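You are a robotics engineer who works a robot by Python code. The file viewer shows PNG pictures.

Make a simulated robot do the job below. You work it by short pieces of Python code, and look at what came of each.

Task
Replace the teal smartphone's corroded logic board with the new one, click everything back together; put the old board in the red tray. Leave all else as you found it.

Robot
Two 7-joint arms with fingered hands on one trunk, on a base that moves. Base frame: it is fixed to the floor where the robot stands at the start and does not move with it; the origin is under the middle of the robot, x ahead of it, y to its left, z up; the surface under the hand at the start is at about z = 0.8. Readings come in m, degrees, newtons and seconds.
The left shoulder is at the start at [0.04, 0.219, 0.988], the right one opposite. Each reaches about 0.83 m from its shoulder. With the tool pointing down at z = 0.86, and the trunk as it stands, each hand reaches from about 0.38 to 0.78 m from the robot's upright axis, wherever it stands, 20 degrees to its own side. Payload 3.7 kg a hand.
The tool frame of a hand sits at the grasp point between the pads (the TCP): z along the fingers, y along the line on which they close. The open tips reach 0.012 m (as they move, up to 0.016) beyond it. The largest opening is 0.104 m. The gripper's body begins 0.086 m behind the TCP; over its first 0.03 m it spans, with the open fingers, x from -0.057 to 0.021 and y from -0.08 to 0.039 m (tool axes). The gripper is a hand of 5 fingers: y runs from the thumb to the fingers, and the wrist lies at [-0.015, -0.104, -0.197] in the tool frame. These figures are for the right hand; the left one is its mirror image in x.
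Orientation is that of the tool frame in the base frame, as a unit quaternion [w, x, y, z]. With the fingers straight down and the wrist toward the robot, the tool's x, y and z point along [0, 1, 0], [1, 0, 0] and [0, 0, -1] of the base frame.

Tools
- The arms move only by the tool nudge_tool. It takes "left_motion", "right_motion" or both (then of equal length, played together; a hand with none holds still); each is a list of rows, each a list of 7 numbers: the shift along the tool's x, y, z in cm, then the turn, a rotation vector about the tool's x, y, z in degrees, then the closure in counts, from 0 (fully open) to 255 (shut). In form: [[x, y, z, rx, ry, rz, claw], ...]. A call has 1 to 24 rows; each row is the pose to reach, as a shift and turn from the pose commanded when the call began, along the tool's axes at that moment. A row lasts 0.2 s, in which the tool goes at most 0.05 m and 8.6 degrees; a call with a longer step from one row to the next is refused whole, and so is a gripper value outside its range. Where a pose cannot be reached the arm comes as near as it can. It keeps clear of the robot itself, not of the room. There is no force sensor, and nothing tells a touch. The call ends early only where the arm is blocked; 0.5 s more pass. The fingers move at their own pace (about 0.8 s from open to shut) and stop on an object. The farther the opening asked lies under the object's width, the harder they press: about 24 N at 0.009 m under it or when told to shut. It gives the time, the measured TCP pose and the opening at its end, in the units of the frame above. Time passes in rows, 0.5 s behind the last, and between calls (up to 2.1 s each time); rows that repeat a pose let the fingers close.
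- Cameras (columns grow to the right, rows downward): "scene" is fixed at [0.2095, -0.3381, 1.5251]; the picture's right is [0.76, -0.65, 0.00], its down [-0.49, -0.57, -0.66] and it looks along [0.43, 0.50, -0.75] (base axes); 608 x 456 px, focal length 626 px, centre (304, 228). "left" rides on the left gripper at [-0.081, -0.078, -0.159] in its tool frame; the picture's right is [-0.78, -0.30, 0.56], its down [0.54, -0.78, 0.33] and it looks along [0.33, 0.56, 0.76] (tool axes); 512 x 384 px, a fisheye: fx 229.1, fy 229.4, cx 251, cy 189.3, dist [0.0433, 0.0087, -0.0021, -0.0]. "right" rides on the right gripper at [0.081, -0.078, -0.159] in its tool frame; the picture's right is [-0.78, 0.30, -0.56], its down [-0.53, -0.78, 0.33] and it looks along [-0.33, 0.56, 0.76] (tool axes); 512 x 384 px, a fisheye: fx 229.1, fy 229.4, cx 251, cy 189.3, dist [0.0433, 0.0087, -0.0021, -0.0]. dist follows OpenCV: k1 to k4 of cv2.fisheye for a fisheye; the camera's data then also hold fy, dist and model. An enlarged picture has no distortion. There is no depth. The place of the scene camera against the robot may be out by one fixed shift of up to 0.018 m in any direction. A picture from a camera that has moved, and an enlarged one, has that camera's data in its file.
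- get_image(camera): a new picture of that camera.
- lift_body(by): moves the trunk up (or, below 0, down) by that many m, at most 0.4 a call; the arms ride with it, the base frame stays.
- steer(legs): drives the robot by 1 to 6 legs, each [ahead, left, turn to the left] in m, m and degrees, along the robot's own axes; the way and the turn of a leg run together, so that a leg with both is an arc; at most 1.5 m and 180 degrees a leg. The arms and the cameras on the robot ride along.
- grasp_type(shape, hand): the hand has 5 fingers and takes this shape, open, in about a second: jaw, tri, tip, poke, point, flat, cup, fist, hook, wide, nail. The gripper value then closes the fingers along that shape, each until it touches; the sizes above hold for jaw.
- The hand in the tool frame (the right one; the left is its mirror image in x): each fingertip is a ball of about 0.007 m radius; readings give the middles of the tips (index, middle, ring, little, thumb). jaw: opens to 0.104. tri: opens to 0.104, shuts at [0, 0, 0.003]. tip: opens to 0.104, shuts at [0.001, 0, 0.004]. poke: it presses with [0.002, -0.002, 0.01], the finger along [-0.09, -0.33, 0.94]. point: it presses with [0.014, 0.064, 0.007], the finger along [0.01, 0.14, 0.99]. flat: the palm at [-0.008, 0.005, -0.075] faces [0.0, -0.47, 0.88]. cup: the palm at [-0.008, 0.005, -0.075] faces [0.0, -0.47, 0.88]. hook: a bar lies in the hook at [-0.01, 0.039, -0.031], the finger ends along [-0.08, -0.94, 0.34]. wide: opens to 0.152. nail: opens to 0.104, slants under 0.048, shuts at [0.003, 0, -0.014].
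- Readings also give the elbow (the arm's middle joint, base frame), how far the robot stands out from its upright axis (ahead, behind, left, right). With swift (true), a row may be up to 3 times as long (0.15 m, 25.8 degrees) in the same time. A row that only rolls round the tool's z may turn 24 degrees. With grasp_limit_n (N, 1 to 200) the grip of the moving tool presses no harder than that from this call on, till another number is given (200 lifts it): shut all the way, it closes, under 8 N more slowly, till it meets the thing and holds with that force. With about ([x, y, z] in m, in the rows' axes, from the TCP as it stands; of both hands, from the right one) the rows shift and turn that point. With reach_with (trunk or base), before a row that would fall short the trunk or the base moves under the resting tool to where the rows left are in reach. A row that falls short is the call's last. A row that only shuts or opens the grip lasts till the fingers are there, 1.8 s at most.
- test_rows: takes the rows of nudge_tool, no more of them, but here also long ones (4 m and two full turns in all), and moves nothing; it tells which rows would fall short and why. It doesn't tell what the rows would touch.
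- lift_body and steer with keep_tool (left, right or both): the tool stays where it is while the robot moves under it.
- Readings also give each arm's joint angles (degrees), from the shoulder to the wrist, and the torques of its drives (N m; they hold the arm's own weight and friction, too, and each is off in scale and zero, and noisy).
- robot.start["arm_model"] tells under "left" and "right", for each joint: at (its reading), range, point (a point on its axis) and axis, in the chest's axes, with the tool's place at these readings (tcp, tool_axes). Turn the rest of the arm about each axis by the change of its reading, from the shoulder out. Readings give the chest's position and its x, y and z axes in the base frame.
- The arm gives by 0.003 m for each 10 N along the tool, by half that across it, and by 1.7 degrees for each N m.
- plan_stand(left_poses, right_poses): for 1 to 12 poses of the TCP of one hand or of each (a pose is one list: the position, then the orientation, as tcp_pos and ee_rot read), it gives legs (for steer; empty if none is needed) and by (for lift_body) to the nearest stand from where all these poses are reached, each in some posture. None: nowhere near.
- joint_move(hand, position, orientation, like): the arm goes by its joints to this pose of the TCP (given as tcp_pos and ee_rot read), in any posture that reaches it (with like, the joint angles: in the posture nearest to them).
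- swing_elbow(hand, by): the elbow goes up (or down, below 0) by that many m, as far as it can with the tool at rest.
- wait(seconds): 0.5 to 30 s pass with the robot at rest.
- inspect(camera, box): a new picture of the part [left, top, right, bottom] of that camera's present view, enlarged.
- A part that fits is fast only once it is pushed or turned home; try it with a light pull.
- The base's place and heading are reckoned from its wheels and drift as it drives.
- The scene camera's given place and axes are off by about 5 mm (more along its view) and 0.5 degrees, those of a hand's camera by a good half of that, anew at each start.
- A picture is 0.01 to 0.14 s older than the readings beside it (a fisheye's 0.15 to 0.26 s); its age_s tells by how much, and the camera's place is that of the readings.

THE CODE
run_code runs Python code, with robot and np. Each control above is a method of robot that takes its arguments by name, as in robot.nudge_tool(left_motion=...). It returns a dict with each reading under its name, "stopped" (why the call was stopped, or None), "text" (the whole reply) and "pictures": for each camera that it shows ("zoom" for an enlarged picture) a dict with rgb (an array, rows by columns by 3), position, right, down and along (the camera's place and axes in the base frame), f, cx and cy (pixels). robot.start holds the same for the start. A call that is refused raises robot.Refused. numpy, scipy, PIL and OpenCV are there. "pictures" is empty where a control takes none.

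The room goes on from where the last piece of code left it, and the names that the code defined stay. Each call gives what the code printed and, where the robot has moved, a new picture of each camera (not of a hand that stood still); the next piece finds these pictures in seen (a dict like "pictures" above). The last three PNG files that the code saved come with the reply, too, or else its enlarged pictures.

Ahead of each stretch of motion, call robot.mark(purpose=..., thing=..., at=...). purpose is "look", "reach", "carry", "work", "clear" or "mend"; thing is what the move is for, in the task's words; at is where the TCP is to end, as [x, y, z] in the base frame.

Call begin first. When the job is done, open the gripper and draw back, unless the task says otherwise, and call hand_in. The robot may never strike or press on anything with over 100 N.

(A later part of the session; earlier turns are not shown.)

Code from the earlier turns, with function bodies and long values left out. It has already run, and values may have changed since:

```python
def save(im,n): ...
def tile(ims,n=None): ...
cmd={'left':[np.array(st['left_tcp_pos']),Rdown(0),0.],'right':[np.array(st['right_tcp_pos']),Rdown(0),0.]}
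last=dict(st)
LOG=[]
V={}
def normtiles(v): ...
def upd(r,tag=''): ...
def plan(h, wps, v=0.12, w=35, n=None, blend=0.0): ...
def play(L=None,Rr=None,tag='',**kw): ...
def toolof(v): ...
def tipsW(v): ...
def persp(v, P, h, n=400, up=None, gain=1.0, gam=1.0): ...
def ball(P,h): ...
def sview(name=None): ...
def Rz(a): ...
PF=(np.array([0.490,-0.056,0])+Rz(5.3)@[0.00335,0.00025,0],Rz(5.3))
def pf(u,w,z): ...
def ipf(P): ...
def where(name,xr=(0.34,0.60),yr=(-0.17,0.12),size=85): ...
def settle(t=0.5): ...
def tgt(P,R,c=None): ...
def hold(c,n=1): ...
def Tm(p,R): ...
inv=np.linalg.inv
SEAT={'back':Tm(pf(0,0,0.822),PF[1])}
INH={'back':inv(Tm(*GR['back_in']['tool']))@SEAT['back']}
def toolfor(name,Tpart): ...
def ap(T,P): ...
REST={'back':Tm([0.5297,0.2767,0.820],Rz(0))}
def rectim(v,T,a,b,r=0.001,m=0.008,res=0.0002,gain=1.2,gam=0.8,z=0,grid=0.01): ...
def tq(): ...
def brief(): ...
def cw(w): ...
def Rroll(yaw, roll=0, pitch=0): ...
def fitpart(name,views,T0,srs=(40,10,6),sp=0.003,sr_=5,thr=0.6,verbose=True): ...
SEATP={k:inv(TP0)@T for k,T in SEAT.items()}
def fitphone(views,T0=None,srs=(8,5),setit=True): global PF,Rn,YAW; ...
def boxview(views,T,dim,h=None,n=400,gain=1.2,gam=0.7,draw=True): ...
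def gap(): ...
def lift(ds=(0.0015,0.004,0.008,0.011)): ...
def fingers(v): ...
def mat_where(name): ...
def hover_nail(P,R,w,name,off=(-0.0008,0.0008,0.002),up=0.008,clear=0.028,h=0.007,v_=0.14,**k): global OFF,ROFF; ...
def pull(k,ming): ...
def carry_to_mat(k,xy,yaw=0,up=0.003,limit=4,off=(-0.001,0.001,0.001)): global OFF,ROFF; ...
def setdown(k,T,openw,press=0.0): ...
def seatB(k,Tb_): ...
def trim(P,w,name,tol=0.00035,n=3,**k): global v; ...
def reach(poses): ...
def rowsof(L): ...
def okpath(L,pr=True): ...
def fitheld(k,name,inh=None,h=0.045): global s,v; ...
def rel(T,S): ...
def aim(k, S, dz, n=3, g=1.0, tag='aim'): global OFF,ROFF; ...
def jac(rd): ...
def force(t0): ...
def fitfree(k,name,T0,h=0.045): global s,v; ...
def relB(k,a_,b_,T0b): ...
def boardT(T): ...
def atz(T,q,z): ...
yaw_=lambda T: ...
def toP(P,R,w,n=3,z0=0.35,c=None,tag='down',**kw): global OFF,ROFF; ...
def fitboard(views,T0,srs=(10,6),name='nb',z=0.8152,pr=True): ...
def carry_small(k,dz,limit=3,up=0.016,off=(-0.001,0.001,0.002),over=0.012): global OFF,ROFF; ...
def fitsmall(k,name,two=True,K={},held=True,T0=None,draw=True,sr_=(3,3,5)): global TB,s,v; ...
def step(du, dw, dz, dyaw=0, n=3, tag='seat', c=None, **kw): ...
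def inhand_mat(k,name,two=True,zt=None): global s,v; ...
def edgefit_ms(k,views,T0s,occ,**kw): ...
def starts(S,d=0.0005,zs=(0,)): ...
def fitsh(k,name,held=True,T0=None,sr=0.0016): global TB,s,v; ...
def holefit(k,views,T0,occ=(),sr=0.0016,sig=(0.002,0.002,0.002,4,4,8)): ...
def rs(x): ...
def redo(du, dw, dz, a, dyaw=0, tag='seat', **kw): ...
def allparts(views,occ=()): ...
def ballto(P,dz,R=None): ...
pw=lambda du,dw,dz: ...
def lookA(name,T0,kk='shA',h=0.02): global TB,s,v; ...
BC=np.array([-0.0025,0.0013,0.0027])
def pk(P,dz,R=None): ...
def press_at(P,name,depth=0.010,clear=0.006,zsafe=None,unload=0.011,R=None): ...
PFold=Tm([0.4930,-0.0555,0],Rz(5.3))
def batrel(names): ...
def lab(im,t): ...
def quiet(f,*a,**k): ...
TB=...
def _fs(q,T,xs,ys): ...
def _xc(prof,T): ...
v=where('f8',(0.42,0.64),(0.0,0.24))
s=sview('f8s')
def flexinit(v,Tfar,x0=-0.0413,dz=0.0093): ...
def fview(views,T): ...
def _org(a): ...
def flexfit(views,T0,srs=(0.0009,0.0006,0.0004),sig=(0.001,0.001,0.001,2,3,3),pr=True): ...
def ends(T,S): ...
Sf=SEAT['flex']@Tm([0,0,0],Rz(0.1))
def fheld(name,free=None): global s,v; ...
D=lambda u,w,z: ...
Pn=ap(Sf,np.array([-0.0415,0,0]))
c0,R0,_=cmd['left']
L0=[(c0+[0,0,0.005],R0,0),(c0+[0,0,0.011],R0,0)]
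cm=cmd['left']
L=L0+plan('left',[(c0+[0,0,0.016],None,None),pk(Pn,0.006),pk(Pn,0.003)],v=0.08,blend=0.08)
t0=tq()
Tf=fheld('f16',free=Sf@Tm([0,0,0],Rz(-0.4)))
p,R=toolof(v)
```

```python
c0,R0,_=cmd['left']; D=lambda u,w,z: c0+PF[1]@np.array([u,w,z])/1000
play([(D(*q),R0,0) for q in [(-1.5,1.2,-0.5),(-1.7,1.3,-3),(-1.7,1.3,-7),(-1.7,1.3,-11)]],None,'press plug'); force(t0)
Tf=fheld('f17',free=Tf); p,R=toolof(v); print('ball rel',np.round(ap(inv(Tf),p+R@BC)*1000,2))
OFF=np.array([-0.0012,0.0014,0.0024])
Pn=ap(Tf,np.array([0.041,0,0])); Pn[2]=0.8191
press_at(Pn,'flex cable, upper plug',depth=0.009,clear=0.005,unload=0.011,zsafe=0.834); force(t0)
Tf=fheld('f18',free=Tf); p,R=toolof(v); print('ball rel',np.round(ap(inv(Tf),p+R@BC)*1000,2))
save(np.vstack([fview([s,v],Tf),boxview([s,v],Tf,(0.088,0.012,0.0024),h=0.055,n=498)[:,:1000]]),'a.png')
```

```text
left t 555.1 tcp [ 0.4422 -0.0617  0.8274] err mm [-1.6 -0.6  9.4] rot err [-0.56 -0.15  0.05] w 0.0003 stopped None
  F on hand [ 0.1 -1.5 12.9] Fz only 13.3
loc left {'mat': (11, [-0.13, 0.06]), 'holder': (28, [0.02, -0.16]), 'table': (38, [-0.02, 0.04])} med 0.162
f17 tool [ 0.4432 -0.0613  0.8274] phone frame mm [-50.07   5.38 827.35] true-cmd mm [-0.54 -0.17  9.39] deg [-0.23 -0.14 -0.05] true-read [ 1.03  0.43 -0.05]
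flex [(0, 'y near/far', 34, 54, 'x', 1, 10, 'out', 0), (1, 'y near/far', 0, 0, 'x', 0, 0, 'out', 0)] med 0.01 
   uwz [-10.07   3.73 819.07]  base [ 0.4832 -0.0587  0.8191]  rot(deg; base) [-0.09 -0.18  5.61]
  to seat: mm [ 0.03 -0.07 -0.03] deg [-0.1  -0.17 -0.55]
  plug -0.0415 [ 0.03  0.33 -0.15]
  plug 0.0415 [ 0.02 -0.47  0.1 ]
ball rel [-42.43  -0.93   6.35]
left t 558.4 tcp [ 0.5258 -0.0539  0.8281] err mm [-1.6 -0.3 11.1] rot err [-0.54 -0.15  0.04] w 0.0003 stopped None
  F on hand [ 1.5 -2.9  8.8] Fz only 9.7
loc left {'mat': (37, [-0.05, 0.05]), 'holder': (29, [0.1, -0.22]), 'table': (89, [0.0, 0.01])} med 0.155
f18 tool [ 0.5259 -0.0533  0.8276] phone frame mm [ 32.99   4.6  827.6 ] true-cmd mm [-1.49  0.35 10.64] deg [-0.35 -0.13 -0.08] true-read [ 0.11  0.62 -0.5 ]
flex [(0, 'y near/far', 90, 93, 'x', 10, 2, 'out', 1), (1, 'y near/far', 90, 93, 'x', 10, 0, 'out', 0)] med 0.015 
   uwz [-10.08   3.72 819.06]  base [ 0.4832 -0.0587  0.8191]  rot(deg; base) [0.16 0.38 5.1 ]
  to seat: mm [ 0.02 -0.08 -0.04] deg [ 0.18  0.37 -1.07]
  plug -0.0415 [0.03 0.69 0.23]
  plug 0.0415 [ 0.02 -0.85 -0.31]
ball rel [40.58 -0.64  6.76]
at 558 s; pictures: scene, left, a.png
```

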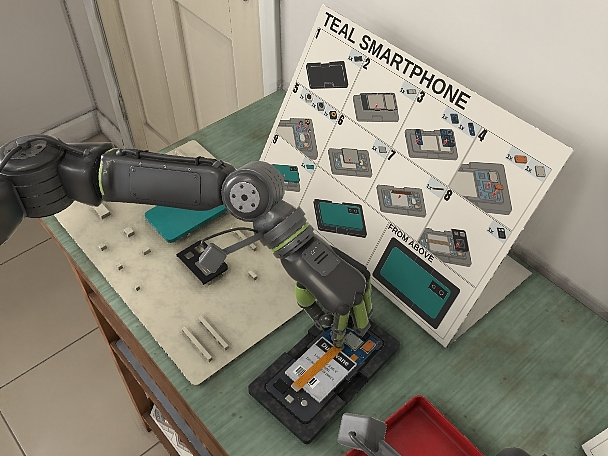

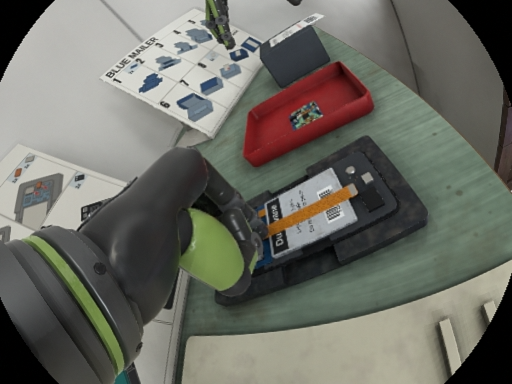

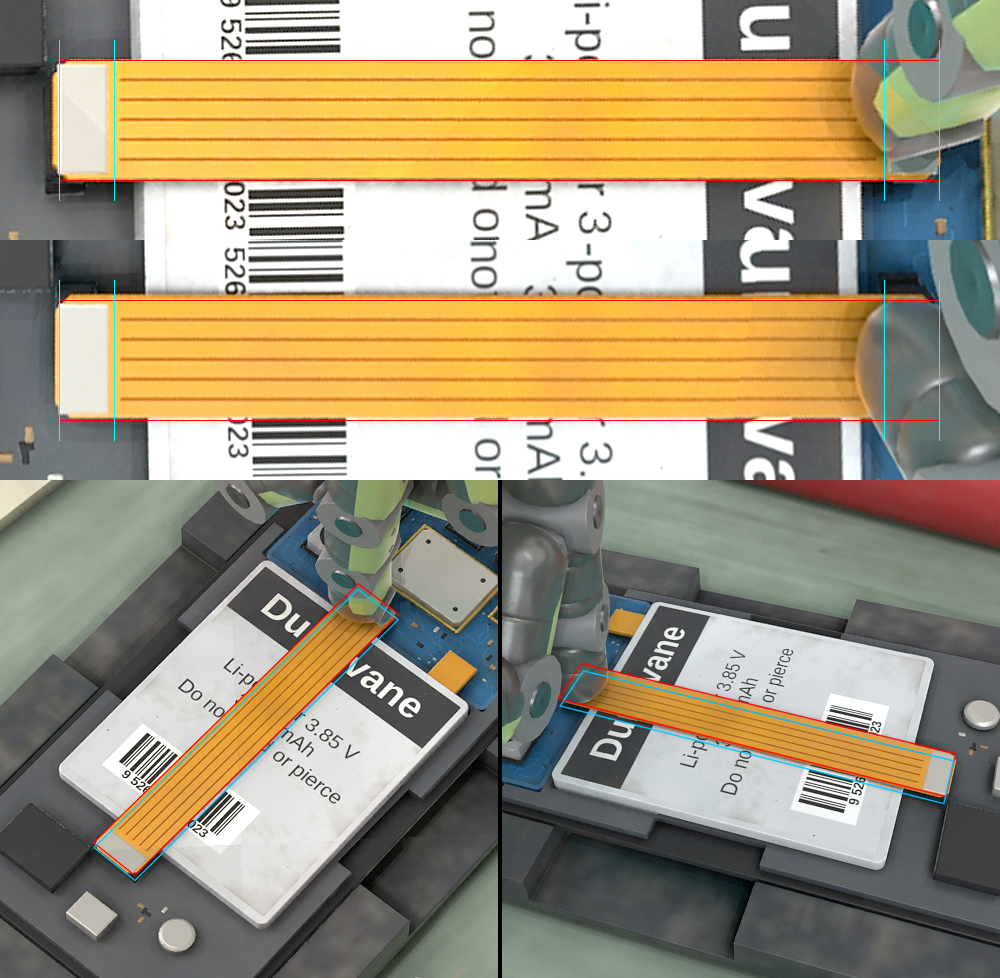

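```python
Tk=REST['bracket']
ims=[]
for nm in('b0s','f2'):
    ims.append(rectim(V[nm],Tm([Tk[0,3],Tk[1,3],0.813],np.eye(3)),0.046,0.0694,m=0.012,res=0.00014,gain=1.3,gam=0.6))
a=tile(ims)
b=tile([persp(V[nm],Tk[:3,3],0.05,667,gain=1.3,gam=0.6)['rgb'] for nm in('b0s','f2')])
save(a,'a.png'); save(b,'b.png')
Tk2=fitpart('bracket',[V['b0s'],V['f2'],V['b3']],Tk)
for i in list(range(10,39)):
    t,r,c=LOG[i]; tp=np.array(r['left_fingertips'])
    if t!='wait': print(i,t,np.round(c['left'][0],4),np.round(r['left_tcp_pos'],4),round(c['left'][2]),tp[0],tp[4])
c=tile([persp(V[nm],pf(0.05,0.006,0.818),0.05,667,gain=1.6,gam=0.6)['rgb'] for nm in('S4','L5')]); save(c,'c.png')
```

```text
bracket fit n [(10, 10), (10, 10), (10, 10)] med 0.077 delta mm/deg [-0.09  0.05 -0.17] [ 0.08  0.28 -0.02] 
   uwz [  2.2  241.86 817.59]  base [0.4702 0.1794 0.8176]  rot(deg; base) [ 0.05  0.05 -0.04]
10 to bracket [ 0.543  -0.051   0.8354] [ 0.5418 -0.0508  0.8364] 52 [-0.0091  0.0479  0.0033] [-0.0001 -0.0486  0.0033]
12 grip bracket [ 0.5434 -0.0501  0.8215] [ 0.5414 -0.0515  0.8247] 255 [-0.0093  0.0399  0.0036] [ 0.0002 -0.0422  0.0031]
13 pull bracket [ 0.5434 -0.0501  0.8355] [ 0.5429 -0.0499  0.836 ] 255 [-0.0095  0.0192  0.0045] [-0.0001 -0.02    0.0031]
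14 up [ 0.5434 -0.0501  0.8475] [ 0.5428 -0.0506  0.8487] 70 [-0.0089  0.043   0.0046] [-0.0007 -0.0447  0.0027]
15  [ 0.5434 -0.0501  0.8475] [ 0.5428 -0.0505  0.8488] 70 [0.0002 0.0579 0.0019] [ 0.0003 -0.0585  0.002 ]
16 nail 79 [ 0.5434 -0.0501  0.8475] [ 0.5428 -0.0505  0.8488] 62 [-0.0001  0.0461  0.0043] [-0.0001 -0.0472  0.0032]
18 down bracket [ 0.5426 -0.0512  0.8204] [ 0.5412 -0.0517  0.8235] 66 [-0.0001  0.0461  0.0043] [-0.0001 -0.0472  0.0032]
20 grip bracket 2 [ 0.5426 -0.0512  0.8204] [ 0.5414 -0.0519  0.8244] 255 [-0.0004  0.039   0.0033] [-0.0012 -0.0402  0.0032]
21 unload [ 0.5426 -0.0512  0.8229] [ 0.5413 -0.0519  0.8243] 255 [-0.0005  0.0395  0.0034] [-0.0002 -0.0416  0.0015]
23 pull [ 0.5426 -0.0512  0.8249] [ 0.5421 -0.0513  0.8266] 255 [0.0003 0.0385 0.0033] [-0.0001 -0.0405  0.002 ]
24 pull [ 0.5426 -0.0512  0.8269] [ 0.542 -0.05   0.829] 255 [-0.0005  0.0384  0.0037] [-0.0002 -0.0365  0.0017]
25 up [ 0.5426 -0.0512  0.8429] [ 0.5411 -0.0491  0.8446] 140 [-0.001   0.0299 -0.0146] [-0.0012 -0.0309 -0.0152]
27 turn [ 0.5437 -0.0593  0.8221] [ 0.543  -0.0588  0.823 ] 143 [-0.001   0.0299 -0.0146] [-0.0007 -0.0308 -0.0143]
29 nail bracket [ 0.5448 -0.0605  0.8081] [ 0.5453 -0.0591  0.8119] 255 [-0.0012  0.027  -0.0144] [-0.0008 -0.0281 -0.0142]
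30 pull bracket [ 0.5448 -0.0605  0.8221] [ 0.5442 -0.0589  0.8228] 255 [-0.0018  0.0175 -0.0137] [-0.0018 -0.0199 -0.0142]
31 turn back [ 0.5441 -0.0513  0.847 ] [ 0.544  -0.0505  0.8485] 51 [0.0001 0.0481 0.004 ] [-0.0002 -0.05    0.002 ]
33 grip loose bracket [ 0.5481 -0.0499  0.8225] [ 0.5455 -0.048   0.8241] 255 [-0.0001  0.0359 -0.0014] [-0.0004 -0.0383  0.0005]
34 lift bracket [ 0.5481 -0.0499  0.8365] [ 0.5461 -0.0496  0.838 ] 255 [-0.0007  0.0365 -0.0017] [ 0.0001 -0.039  -0.0003]
35 carry bracket [0.4716 0.1823 0.8275] [0.4715 0.1826 0.8279] 255 [-0.0027  0.036  -0.0019] [-0.0009 -0.0397 -0.0018]
37 set bracket [0.4711 0.1823 0.8189] [0.4709 0.1837 0.8205] 255 [-0.0027  0.036  -0.0019] [-0.0009 -0.0397 -0.0018]
38 release bracket [0.4711 0.1823 0.8369] [0.4686 0.1842 0.8362] 76 [0.0002 0.0425 0.0043] [-0.001  -0.0446  0.0028]
at 558 s; pictures: a.png, b.png, c.png
```

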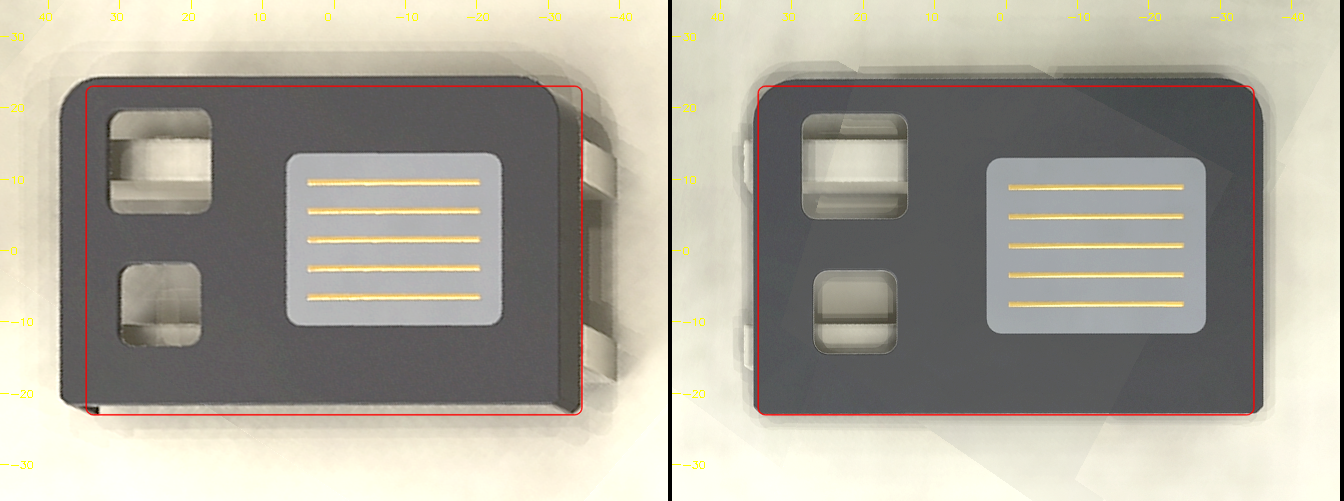

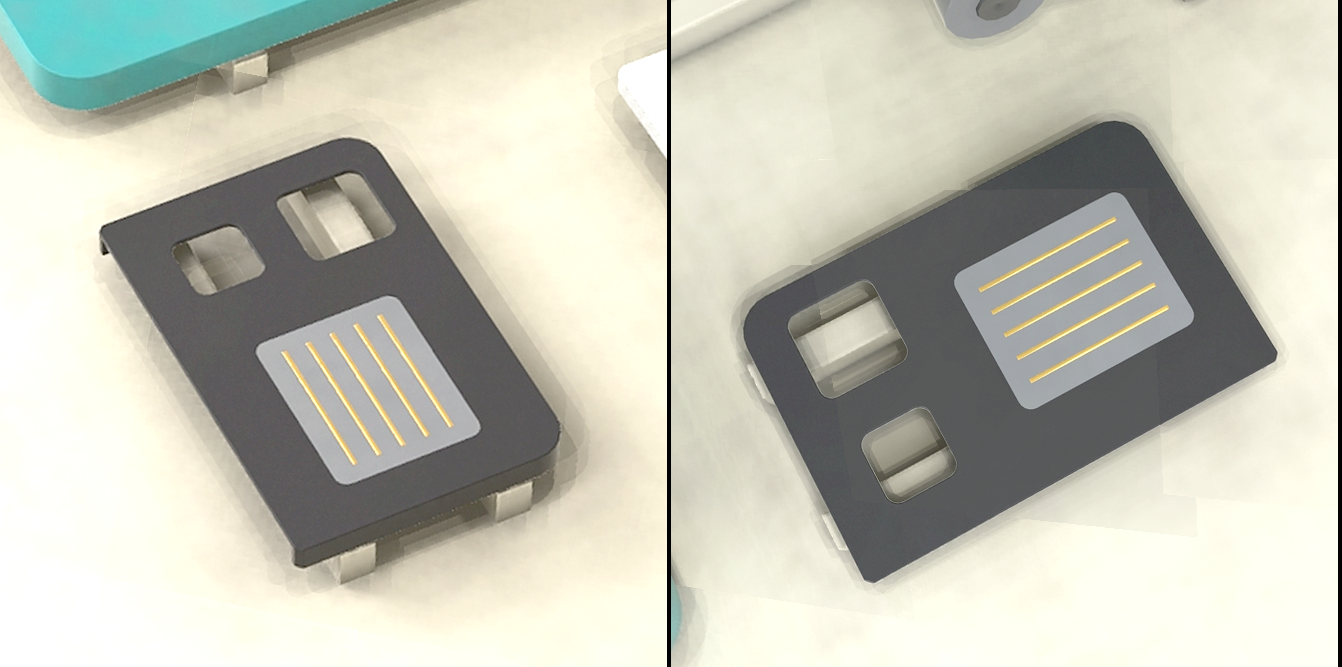

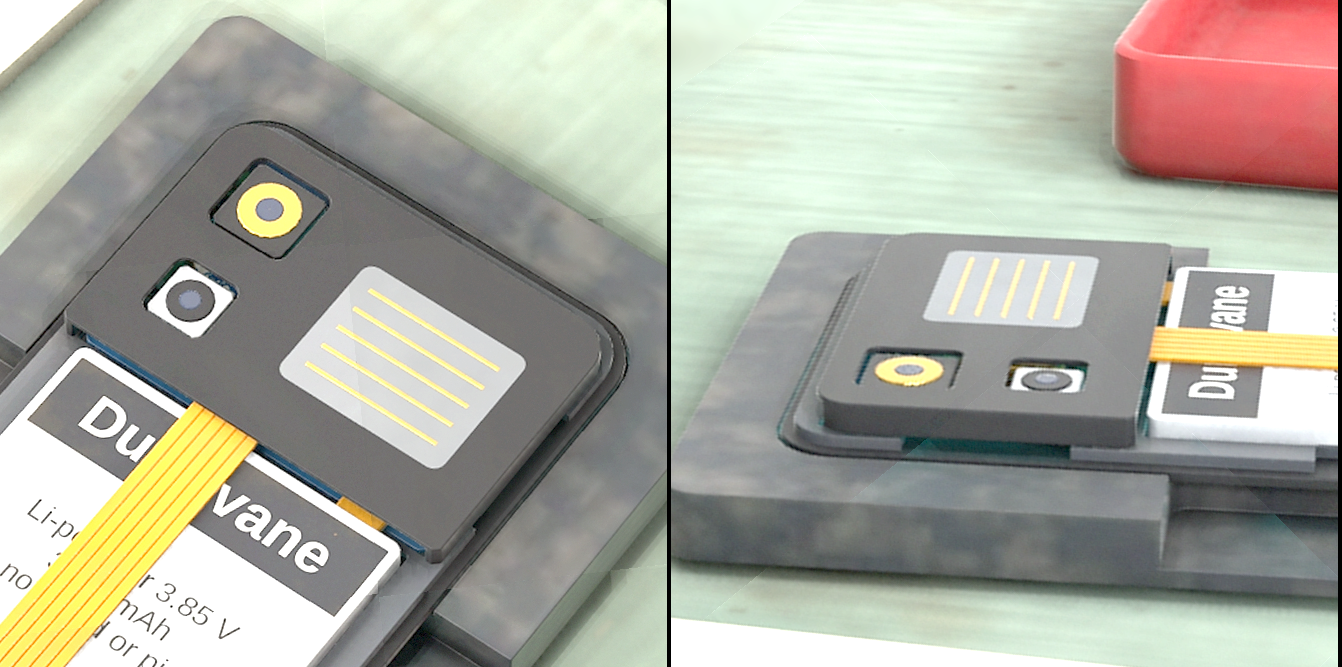

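```python
REST['bracket']=Tm([0.47025,0.1794,0.8177],Rz(-0.03)); Pk=REST['bracket'][:3,3].copy(); Rb=Rroll(-90.03,-1,0)
robot.mark(purpose='reach',thing='board cover',at=[float(x) for x in Pk+[0,0,0.0027]])
OFF=np.array([-0.0010,0.0012,0.0020]); ROFF=np.array([0.15,0.05,-0.1])
c0,R0,_=cmd['left']; L0=[(c0+[0,0,0.005],R0,0),(c0+[0,0,0.012],R0,0)]
cm=cmd['left']; cmd['left']=list(L0[-1])
L=L0+plan('left',[(c0+[0,0.005,0.035],None,None),tgt(Pk+[0,0,0.026],Rb,0)],v=0.17,blend=0.2); cmd['left']=cm
if okpath(L):
    play(L,None,'to bracket')
    r=robot.grasp_type(shape='tri',hand='left'); upd(r,'tri'); cmd['left'][2]=0
    v=where('k1',(0.36,0.60),(0.02,0.30))
    s=sview('k1s'); s.cover(ball(Pk,0.05),60); s.cover(ball(pf(0.05,0,0.817),0.04),30); s.cover(ball(pf(-0.015,0,0.817),0.05),50); normtiles(s)
    Tk=fitpart('bracket',[s,v],REST['bracket'],sp=0.002,sr_=1); print(np.round(ap(inv(Tk),tipsW(v)[[0,1,4]])*1000,2))
    Tf=flexfit([s],Sf@Tm([0,0,0],Rz(-0.8)),sig=(0.001,0.001,0.0001,0.3,0.1,2)); rel(Tf,Sf)
    TB=fitboard([s],TB); B_=boardT(TB)
    for kk in('shA','shB'):
        S_=seatB(kk,B_); T_,t=quiet(holefit,kk,[s],S_,sig=(0.002,0.002,0.0001,0.3,0.3,8)); print(kk,t.strip()[:60],end=''); rel(T_,S_)
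    save(tile([persp(q,pf(0.05,0,0.817),0.04,750,gain=1.2,gam=0.8)['rgb'] for q in (s,V['b0s2'])]),'a.png')
```

```text
12 every row is in reach left fingertips at the last pose, as now bent (base frame): [[0.467, 0.18, 0.841], [0.479, 0.184, 0.89], [0.
left t 561.3 tcp [0.4704 0.1791 0.8441] err mm [-0.9  0.9  2.4] rot err [-0.11  0.05  0.04] w 0.0003 stopped None
loc left {'mat': (48, [-0.01, 0.04]), 'holder': (18, [0.01, -0.41]), 'table': (46, [0.0, 0.0])} med 0.187
k1 tool [0.4704 0.178  0.8449] phone frame mm [  2.25 240.49 844.91] true-cmd mm [-0.82 -0.15  3.21] deg [-0.03  0.02 -0.01] true-read [-0.27 -1.25  0.81]
bracket fit n [(4, 4), (10, 10)] med 0.033 delta mm/deg [-0.08 -0.04 -0.03] [-0.    0.15 -0.05] 
   uwz [  2.14 241.82 817.67]  base [0.4702 0.1794 0.8177]  rot(deg; base) [-0.    0.15 -0.08]
[[ -6.28 -57.01  23.87]
 [  8.52 -54.16  24.66]
 [  0.26  56.04  24.57]]
flex [(0, 'y near/far', 90, 95, 'x', 10, 10, 'out', 0)] med 0.012 
   uwz [-10.12   3.71 819.11]  base [ 0.4831 -0.0587  0.8191]  rot(deg; base) [ 0.   -0.03  5.25]
  to seat: mm [-0.02 -0.09  0.01] deg [ 0.   -0.03 -0.91]
board [49.82 -0.27] 6.53 [(9, [0.0, 0.03])] med 0.09
shA shA holes [0, 0, 0, 0] [0.02 0.03 0.03 0.02]  to seat: mm [-0.05 -0.37  0.01] deg [ 0.18 -0.22 -0.48]
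shB shB holes [0, 0, 0, 0] [0.01 0.02 0.03 0.02]  to seat: mm [ 0.16 -0.05  0.  ] deg [-0.05 -0.17  0.66]
at 562 s; pictures: scene, left, a.png
```

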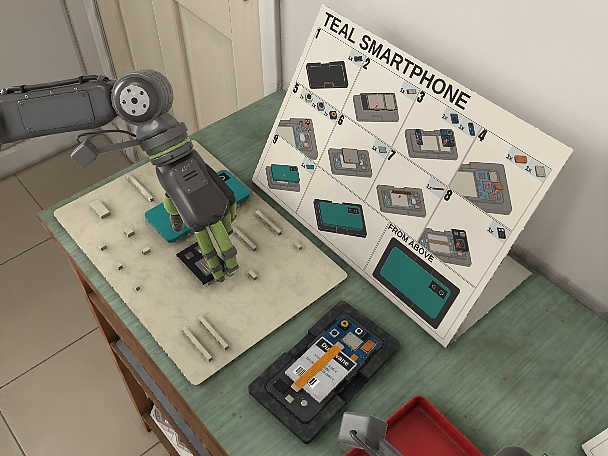

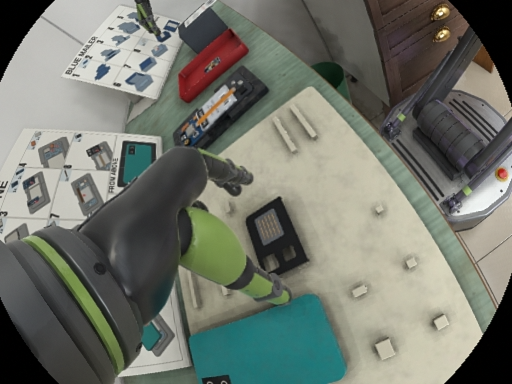

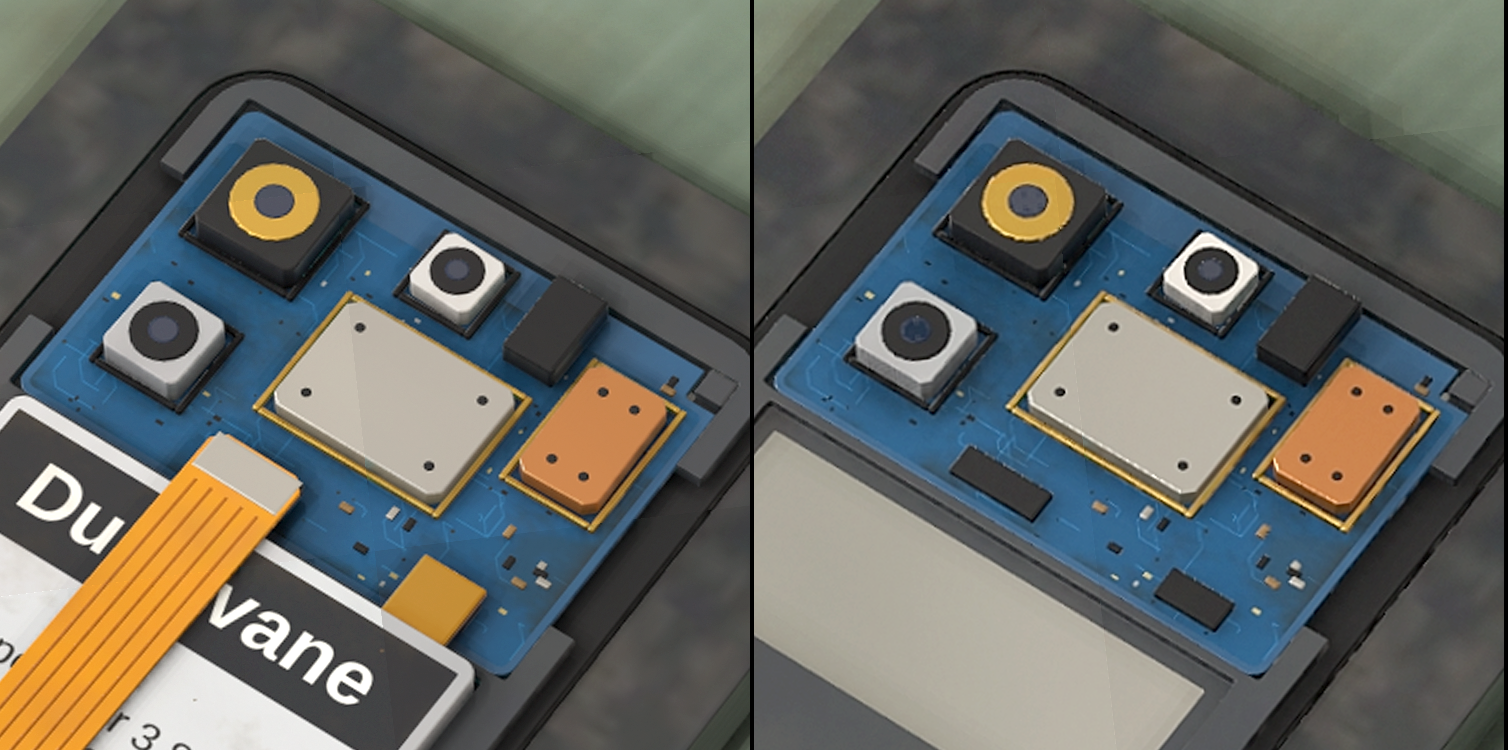

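```python
OFF=np.array([-0.0009,0.0006,0.0030]); ROFF=np.array([0.0,0.02,-0.01]); cc=cw(0.077)
L=[tgt(Pk+[-0.0003,0.0,z],Rb,cc) for z in (0.025,0.021,0.015,0.009,0.005,0.0030,0.0024)]
play(L,None,'down'); settle(); print(last['left_fingertips'])
v=where('k2',(0.36,0.60),(0.02,0.30))
s=sview('k2s'); s.cover(ball(Pk,0.05),60); normtiles(s)
Tk=fitpart('bracket',[s,v],REST['bracket'],sp=0.002,sr_=1); tw=ap(inv(Tk),tipsW(v)[[0,1,4]])*1000; print(np.round(tw,2))
save(boxview([s,v],Tk,(0.046,0.0694,0.0046),h=0.055,n=700),'a.png')
```

```text
left t 563.8 tcp [0.4704 0.1802 0.8184] err mm [-0.5  1.4  1.3] rot err [0.2  0.02 0.25] w 0.0758 stopped None
[[-0.0077, 0.0446, 0.0044], [0.0093, 0.0464, 0.0038], [0.0252, -0.0066, -0.0558], [0.0378, -0.008, -0.0624], [-0.0003, -0.0459, 0.0037]]
loc left {'mat': (42, [-0.03, 0.02]), 'holder': (27, [0.01, -0.15]), 'table': (34, [0.0, 0.02])} med 0.168
k2 tool [0.4701 0.1786 0.8193] phone frame mm [  1.94 241.11 819.26] true-cmd mm [-0.8  -0.17  2.16] deg [ 0.22 -0.24  0.06] true-read [-0.45 -1.47  0.56]
bracket fit n [(3, 3), (10, 10)] med 0.056 delta mm/deg [-0.2  -0.06 -0.04] [-0.07  0.37 -0.13] 
   uwz [  2.02 241.81 817.66]  base [0.4701 0.1793 0.8177]  rot(deg; base) [-0.07  0.37 -0.16]
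[[ -7.51 -45.39  -2.33]
 [  9.49 -47.12  -1.52]
 [ -0.42  45.14  -2.68]]
at 564 s; pictures: scene, left, a.png
```

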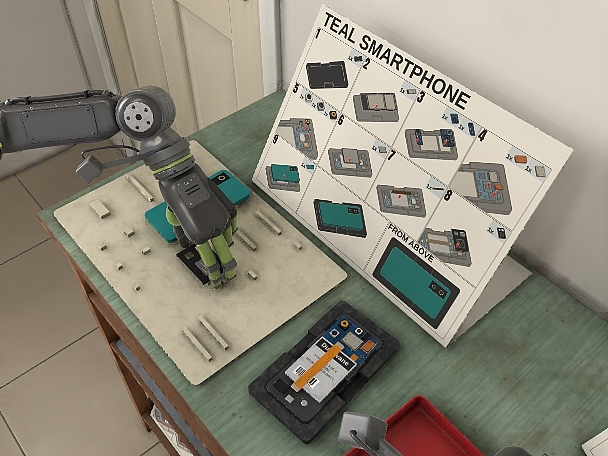

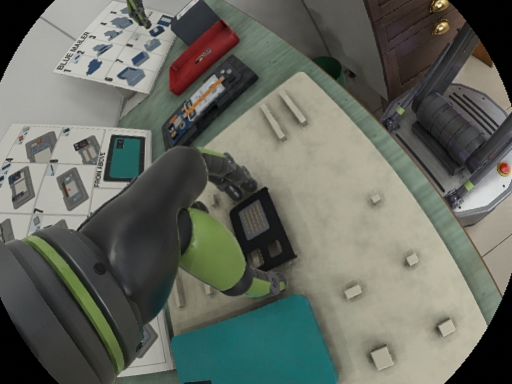

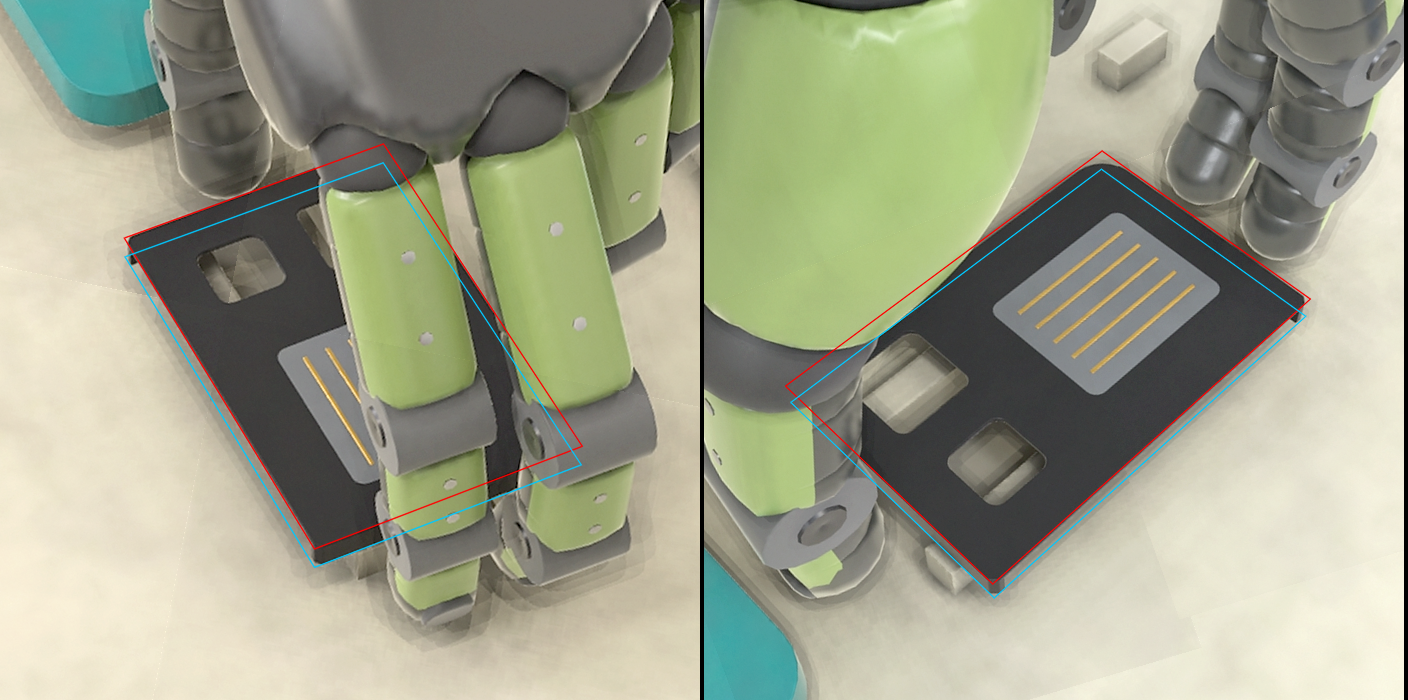

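```python
play(hold(255),None,'grip bracket',grasp_limit_n=5); print(last['left_fingertips'],last['left_gripper_width'])
v=where('k3',(0.36,0.60),(0.02,0.30))
s=sview('k3s'); s.cover(ball(Pk,0.05),60); normtiles(s)
Tk=fitpart('bracket',[s,v],REST['bracket'],sp=0.002,sr_=2); tw=ap(inv(Tk),tipsW(v)[[0,1,4]])*1000; print(np.round(tw,2))
Sk=SEAT['bracket']
if tw[:,2].max()<-0.6 and last['left_gripper_width']>0.063:
    INH['bracket']=inv(Tm(*toolof(v)))@Tk
    robot.mark(purpose='carry',thing='board cover',at=[float(x) for x in toolfor('bracket',Sk)[0]])
    lift((0.0015,0.004,0.008,0.013)); print(last['left_fingertips'],last['left_gripper_width'])
    if last['left_gripper_width']>0.063:
        S2=Sk.copy(); S2[2,3]+=0.009; p,R=toolfor('bracket',S2)
        OFF=np.array([-0.0008,0.0018,0.0016]); ROFF=np.array([0.1,0.0,-0.1]); c0=cmd['left'][0]
        L=plan('left',[(c0+[0.004,-0.012,0.012],None,None),tgt(p+[-0.002,0.008,0.012],R),tgt(p,R)],v=0.13,blend=0.25)
        if okpath(L):
            play(L,None,'carry bracket'); settle(); brief()
            Tk=fitheld('bracket','k4',h=0.055); rel(Tk,Sk); print(np.round(ap(inv(Tk),tipsW(v)[[0,1,4]])*1000,2))
save(boxview([s,v],Tk,(0.046,0.0694,0.0046),h=0.055,n=700),'a.png')
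```

```text
left t 565.2 tcp [0.4705 0.18   0.8188] err mm [-0.4  1.2  1.7] rot err [0.2  0.02 0.25] w 0.0654 stopped None
[[-0.0094, 0.0416, 0.0041], [0.0095, 0.0411, 0.0036], [0.0254, -0.0075, -0.058], [0.0362, -0.0085, -0.0632], [-0.0003, -0.0411, 0.0023]] 0.0654
loc left {'mat': (43, [-0.02, 0.01]), 'holder': (28, [-0.0, -0.1]), 'table': (6, [0.05, 0.4])} med 0.21
k3 tool [0.4701 0.1787 0.8199] phone frame mm [  2.02 241.19 819.88] true-cmd mm [-0.72 -0.08  2.78] deg [ 0.29 -0.2   0.05] true-read [-0.37 -1.28  1.08]
bracket fit n [(2, 2), (10, 10)] med 0.011 delta mm/deg [ 0.12  0.32 -0.24] [-0.2   0.55 -0.23] 
   uwz [  2.37 242.16 817.46]  base [0.4704 0.1797 0.8175]  rot(deg; base) [-0.2   0.55 -0.26]
[[ -9.4  -42.69  -1.43]
 [  9.49 -42.09  -0.68]
 [ -0.73  40.07  -0.25]]
at 565 s; pictures: scene, left, a.png
```

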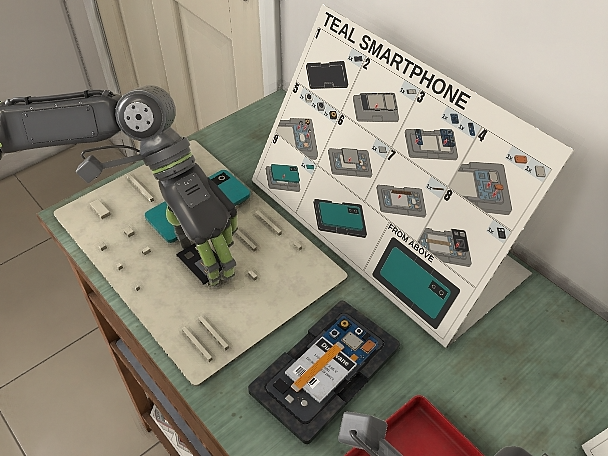

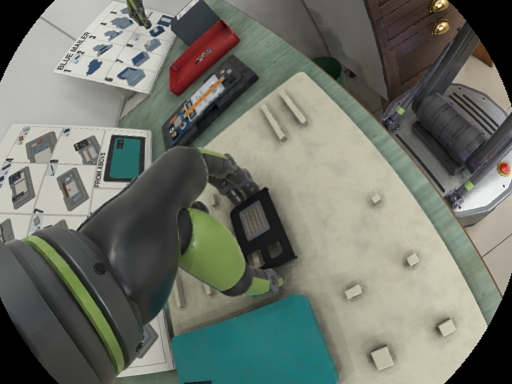

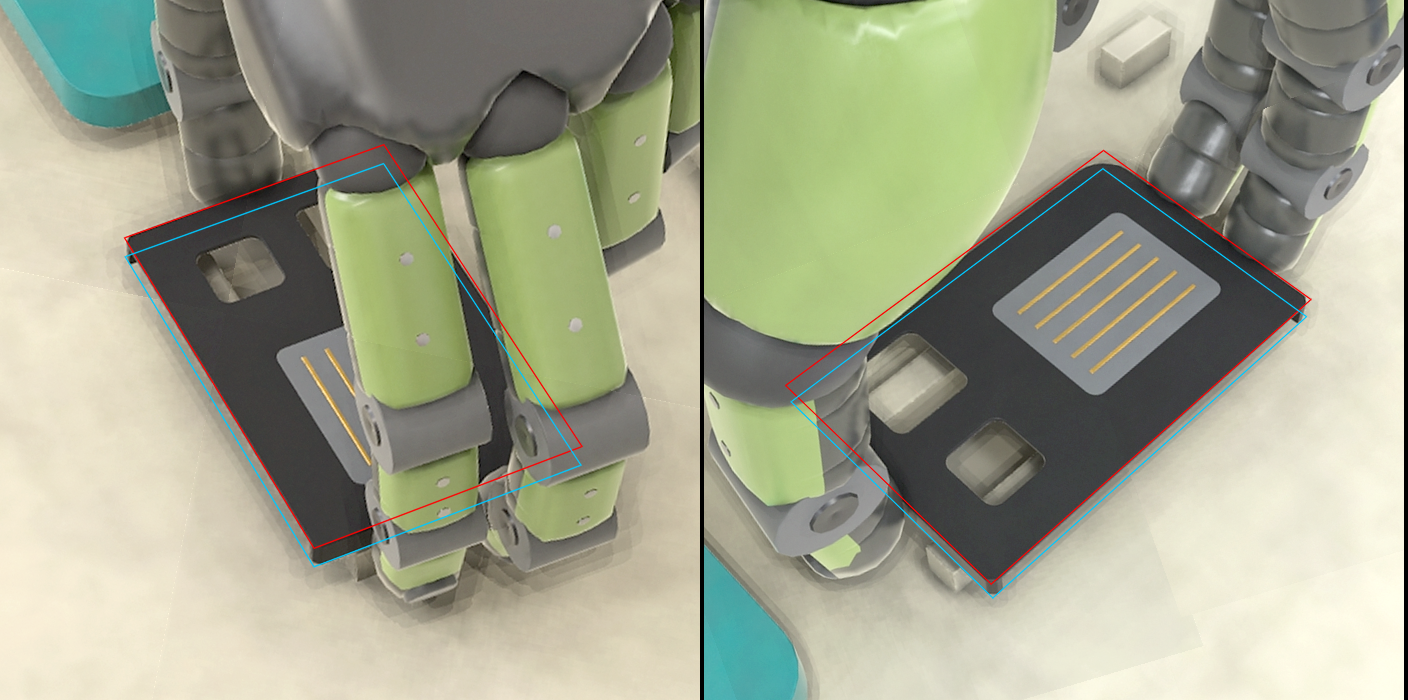

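```python
INH['bracket']=inv(Tm(*toolof(v)))@Tk
robot.mark(purpose='carry',thing='board cover',at=[float(x) for x in toolfor('bracket',Sk)[0]])
lift((0.0015,0.004,0.008,0.013)); settle(); print(last['left_fingertips'],last['left_gripper_width'])
v=where('k4',(0.36,0.60),(0.02,0.30)); T0=Tm(*toolof(v))@INH['bracket']
s=sview('k4s'); s.cover(ball(T0[:3,3],0.05),60); normtiles(s)
Tk=fitpart('bracket',[s,v],T0,sp=0.002,sr_=3); tw=ap(inv(Tk),tipsW(v)[[0,1,4]])*1000; print(np.round(tw,2))
save(boxview([s,v],Tk,(0.046,0.0694,0.0046),h=0.055,n=700),'a.png')
```

```text
left t 566.4 tcp [0.4697 0.1816 0.832 ] err mm [-1.1  2.8  1.9] rot err [0.08 0.02 0.25] w 0.0647 stopped None
[[-0.0087, 0.0401, 0.0043], [0.009, 0.0395, 0.0046], [0.025, -0.0047, -0.0636], [0.0384, -0.0059, -0.0689], [-0.0003, -0.0411, 0.0023]] 0.0647
loc left {'mat': (46, [-0.01, 0.02]), 'holder': (21, [0.02, -0.07]), 'table': (6, [0.15, 0.34])} med 0.217
k4 tool [0.471  0.1801 0.8325] phone frame mm [  3.07 242.44 832.5 ] true-cmd mm [0.19 1.27 2.4 ] deg [ 0.29 -0.14  0.08] true-read [ 1.24 -1.53  0.8 ]
bracket fit n [(2, 3), (10, 10)] med 0.025 delta mm/deg [-0.35 -1.1   0.33] [0.35 0.9  0.21] 
   uwz [  2.95 242.35 830.41]  base [0.4709 0.18   0.8304]  rot(deg; base) [ 0.15  1.51 -0.03]
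[[ -8.47 -40.07  -1.85]
 [  9.23 -39.44  -1.64]
 [ -0.22  41.17  -0.84]]
at 567 s; pictures: scene, left, a.png
```

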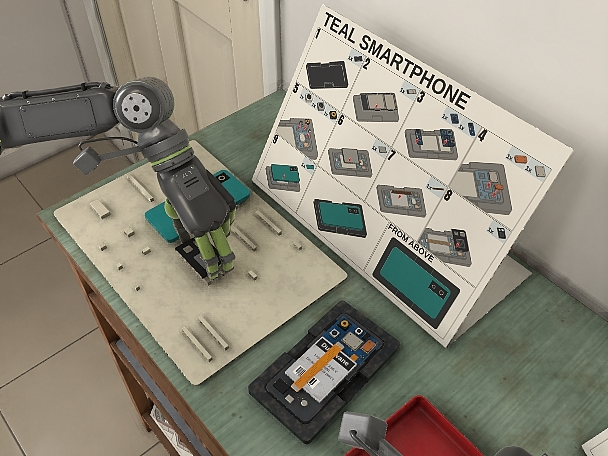

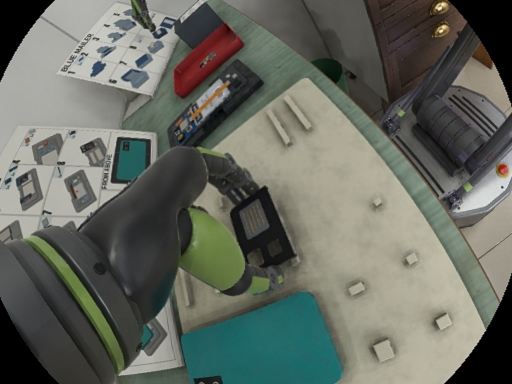

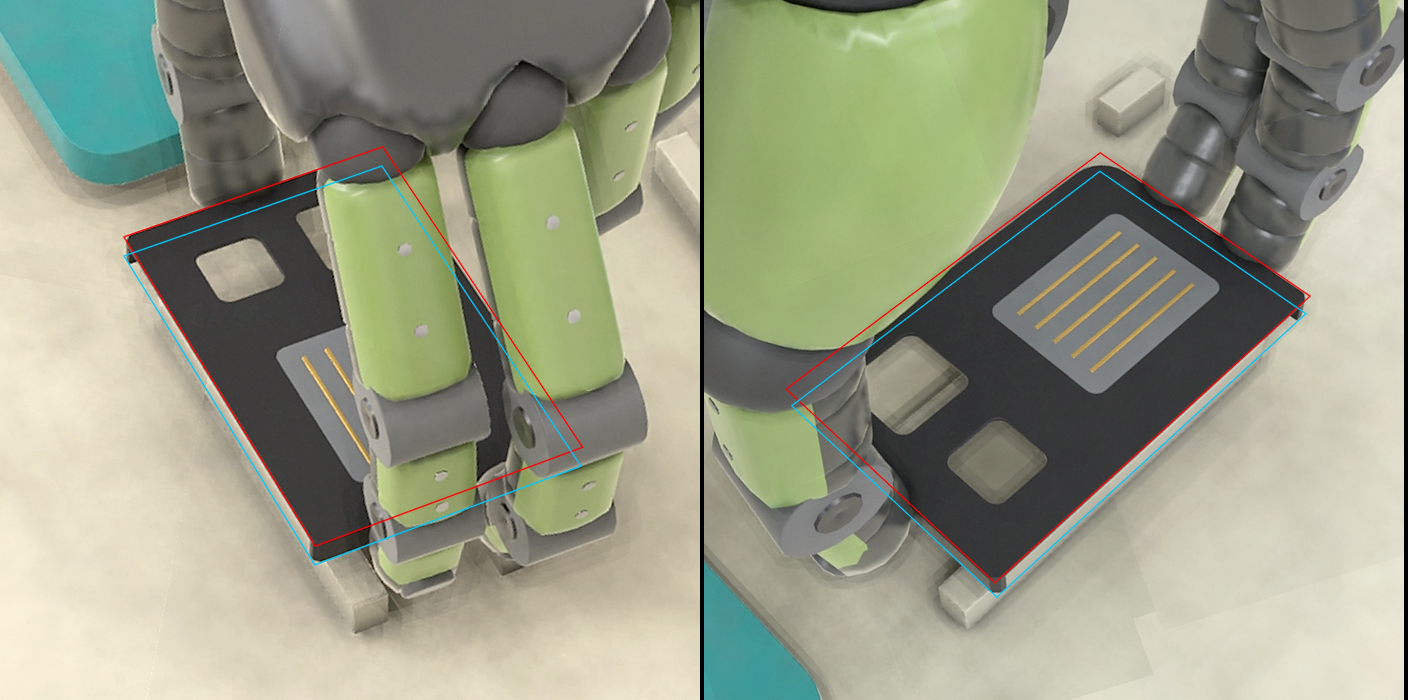

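```python
INH['bracket']=inv(Tm(*toolof(v)))@Tk
S2=Sk.copy(); S2[2,3]+=0.008; p,R=toolfor('bracket',S2)
OFF=np.array([-0.0008,0.0020,0.0016]); ROFF=np.array([0.1,0.0,-0.1]); c0=cmd['left'][0]
L=plan('left',[(c0+[0.004,-0.012,0.010],None,None),tgt(p+[-0.002,0.008,0.012],R),tgt(p,R)],v=0.13,blend=0.25)
if okpath(L):
    play(L,None,'carry bracket'); settle(); brief()
    Tk=fitheld('bracket','k5',h=0.055); rel(Tk,Sk); print(np.round(ap(inv(Tk),tipsW(v)[[0,1,4]])*1000,2))
save(boxview([s,v],Tk,(0.046,0.0694,0.0046),h=0.055,n=700),'a.png')
```

```text
13 every row is in reach left fingertips at the last pose, as now bent (base frame): [[0.539, -0.098, 0.826], [0.557, -0.096, 0.827],
left t 569.9 tcp [ 0.5423 -0.0572  0.8311] err mm [-1.8  0.7  2.3] rot err [ 0.08 -0.12  0.19] w 0.0647 stopped None
  z 0.8311 cmd 0.8288 idx [-0.0087  0.0401  0.0043] th [-0.0003 -0.0411  0.0023] tq [16.93  1.11  8.13  0.72  0.51  0.71 -0.02]
loc left {'mat': (70, [-0.01, 0.01]), 'holder': (28, [0.0, -0.14]), 'table': (73, [-0.0, 0.02])} med 0.141
k5 tool [ 0.5427 -0.057   0.8312] phone frame mm [ 49.32  -0.93 831.18] true-cmd mm [-1.42  0.9   2.38] deg [ 0.12 -0.21  0.1 ] true-read [ 0.83 -0.05  0.08]
bracket fit n [(7, 7), (10, 10)] med 0.049 delta mm/deg [ 0.12 -0.11 -0.22] [-0.13  0.15 -0.03] 
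   uwz [ 49.4   -1.15 828.86]  base [ 0.5428 -0.0573  0.8289]  rot(deg; base) [-0.13 -0.07  6.23]
  to seat: mm [-0.6  -1.15  8.56] deg [-0.14 -0.07  0.17]
[[ -8.57 -39.95  -1.75]
 [  9.13 -39.32  -1.49]
 [ -0.37  41.28  -0.52]]
at 570 s; pictures: scene, left, a.png
```

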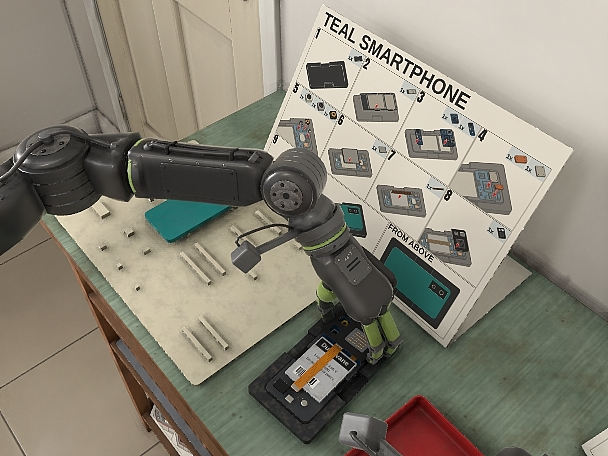

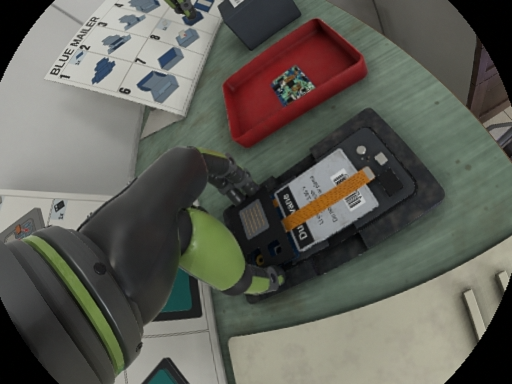

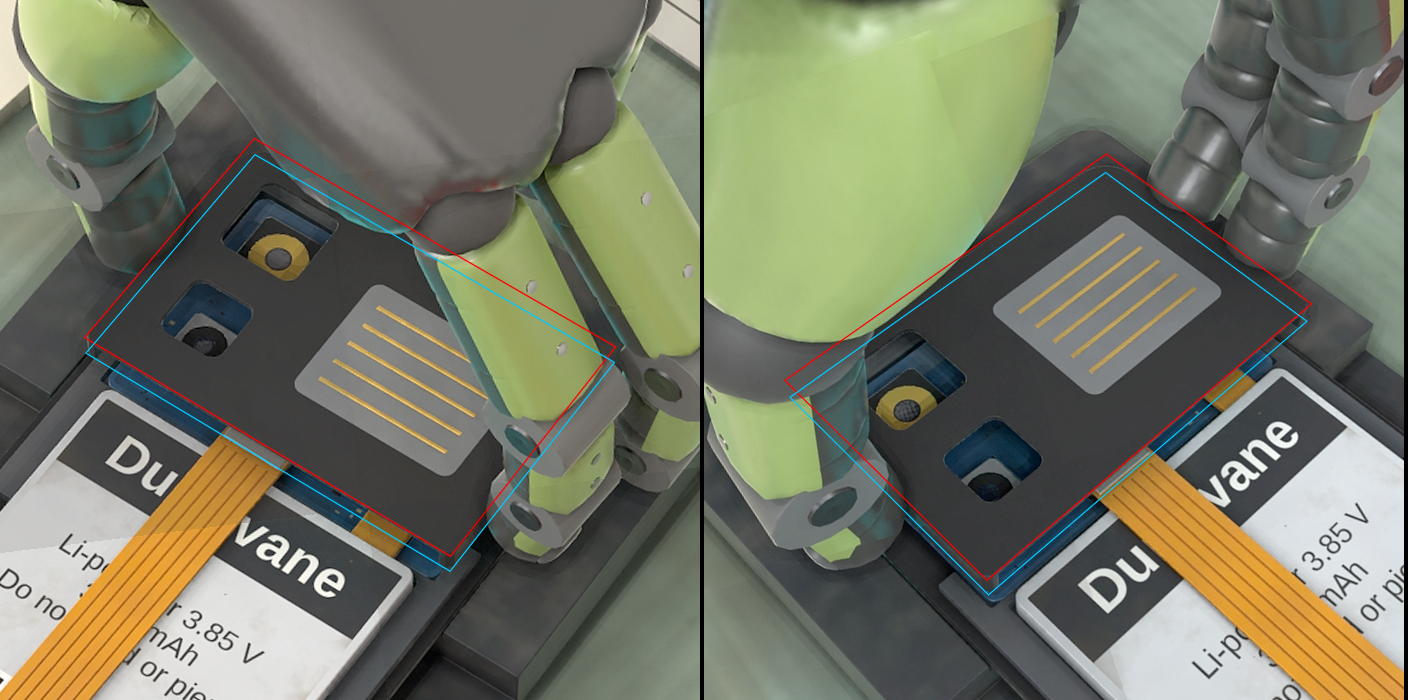

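```python
for nm in [('S4','L5'),('S6','L6')]:
    vs=[V[n] for n in nm]; Tp,t=quiet(fitphone,vs,T0=PFold,srs=(14,8,5),setit=False)
    if Tp is None: print(t); continue
    S=Tp@SEATP['bracket']; B,t2=quiet(fitpart,'bracket',vs,S,sp=0.002,sr_=2); print(nm,np.round(Tp[:2,3]*1000,1),t2[:40],end=''); rel(B,S)
t0=tq(); c0,R0,cc=cmd['left']; d=PF[1]@np.array([0.0006,0.0013,-0.0064])
play([(c0+d*[1,1,f],R0,cc) for f in(0.2,0.55,0.85,1.0)],None,'seat bracket'); settle(); brief(); force(t0)
Tk=fitheld('bracket','k6',h=0.055); rel(Tk,Sk); print(np.round(ipf(tipsW(v)[[0,1,4]])*1000,2))
save(boxview([s,v],Tk,(0.046,0.0694,0.0046),h=0.055,n=700),'a.png')
```

```text
('S4', 'L5') [493.5 -55.9] bracket fit n [(10, 10), (10, 10)] med 0  to seat: mm [-0.09  0.2   0.09] deg [-0.15  0.04 -0.33]
('S6', 'L6') [493.3 -55.3] bracket fit n [(8, 8), (10, 10)] med 0.0  to seat: mm [ 0.01 -0.14  0.02] deg [ 0.09  0.02 -0.07]
left t 571.3 tcp [ 0.5422 -0.0565  0.8251] err mm [-2.4  0.1  2.7] rot err [ 0.08 -0.24  0.19] w 0.0647 stopped None
  z 0.825 cmd 0.8224 idx [-0.0087  0.0401  0.0043] th [-0.0003 -0.0411  0.0023] tq [16.3   0.1   7.47  1.11  0.46  0.38  0.03]
  F on hand [0.9 1.1 1.5] Fz only 1.4
loc left {'mat': (67, [-0.01, 0.01]), 'holder': (28, [0.01, -0.14]), 'table': (76, [-0.0, 0.01])} med 0.14
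k6 tool [ 0.5425 -0.0552  0.8252] phone frame mm [ 49.26   0.9  825.25] true-cmd mm [-2.13  1.35  2.85] deg [ 0.2  -0.19  0.08] true-read [0.38 1.16 0.25]
bracket fit n [(7, 7), (10, 10)] med 0.041 delta mm/deg [ 0.23 -0.04  0.07] [ 0.21 -0.07 -0.27] 
   uwz [ 49.57   0.64 823.01]  base [ 0.5428 -0.0555  0.823 ]  rot(deg; base) [ 0.16 -0.11  5.95]
  to seat: mm [-0.43  0.64  2.71] deg [ 0.15 -0.12 -0.11]
[[ 40.88 -39.3  821.22]
 [ 57.85 -39.81 822.48]
 [ 48.87  41.96 822.37]]
at 572 s; pictures: scene, left, a.png
```

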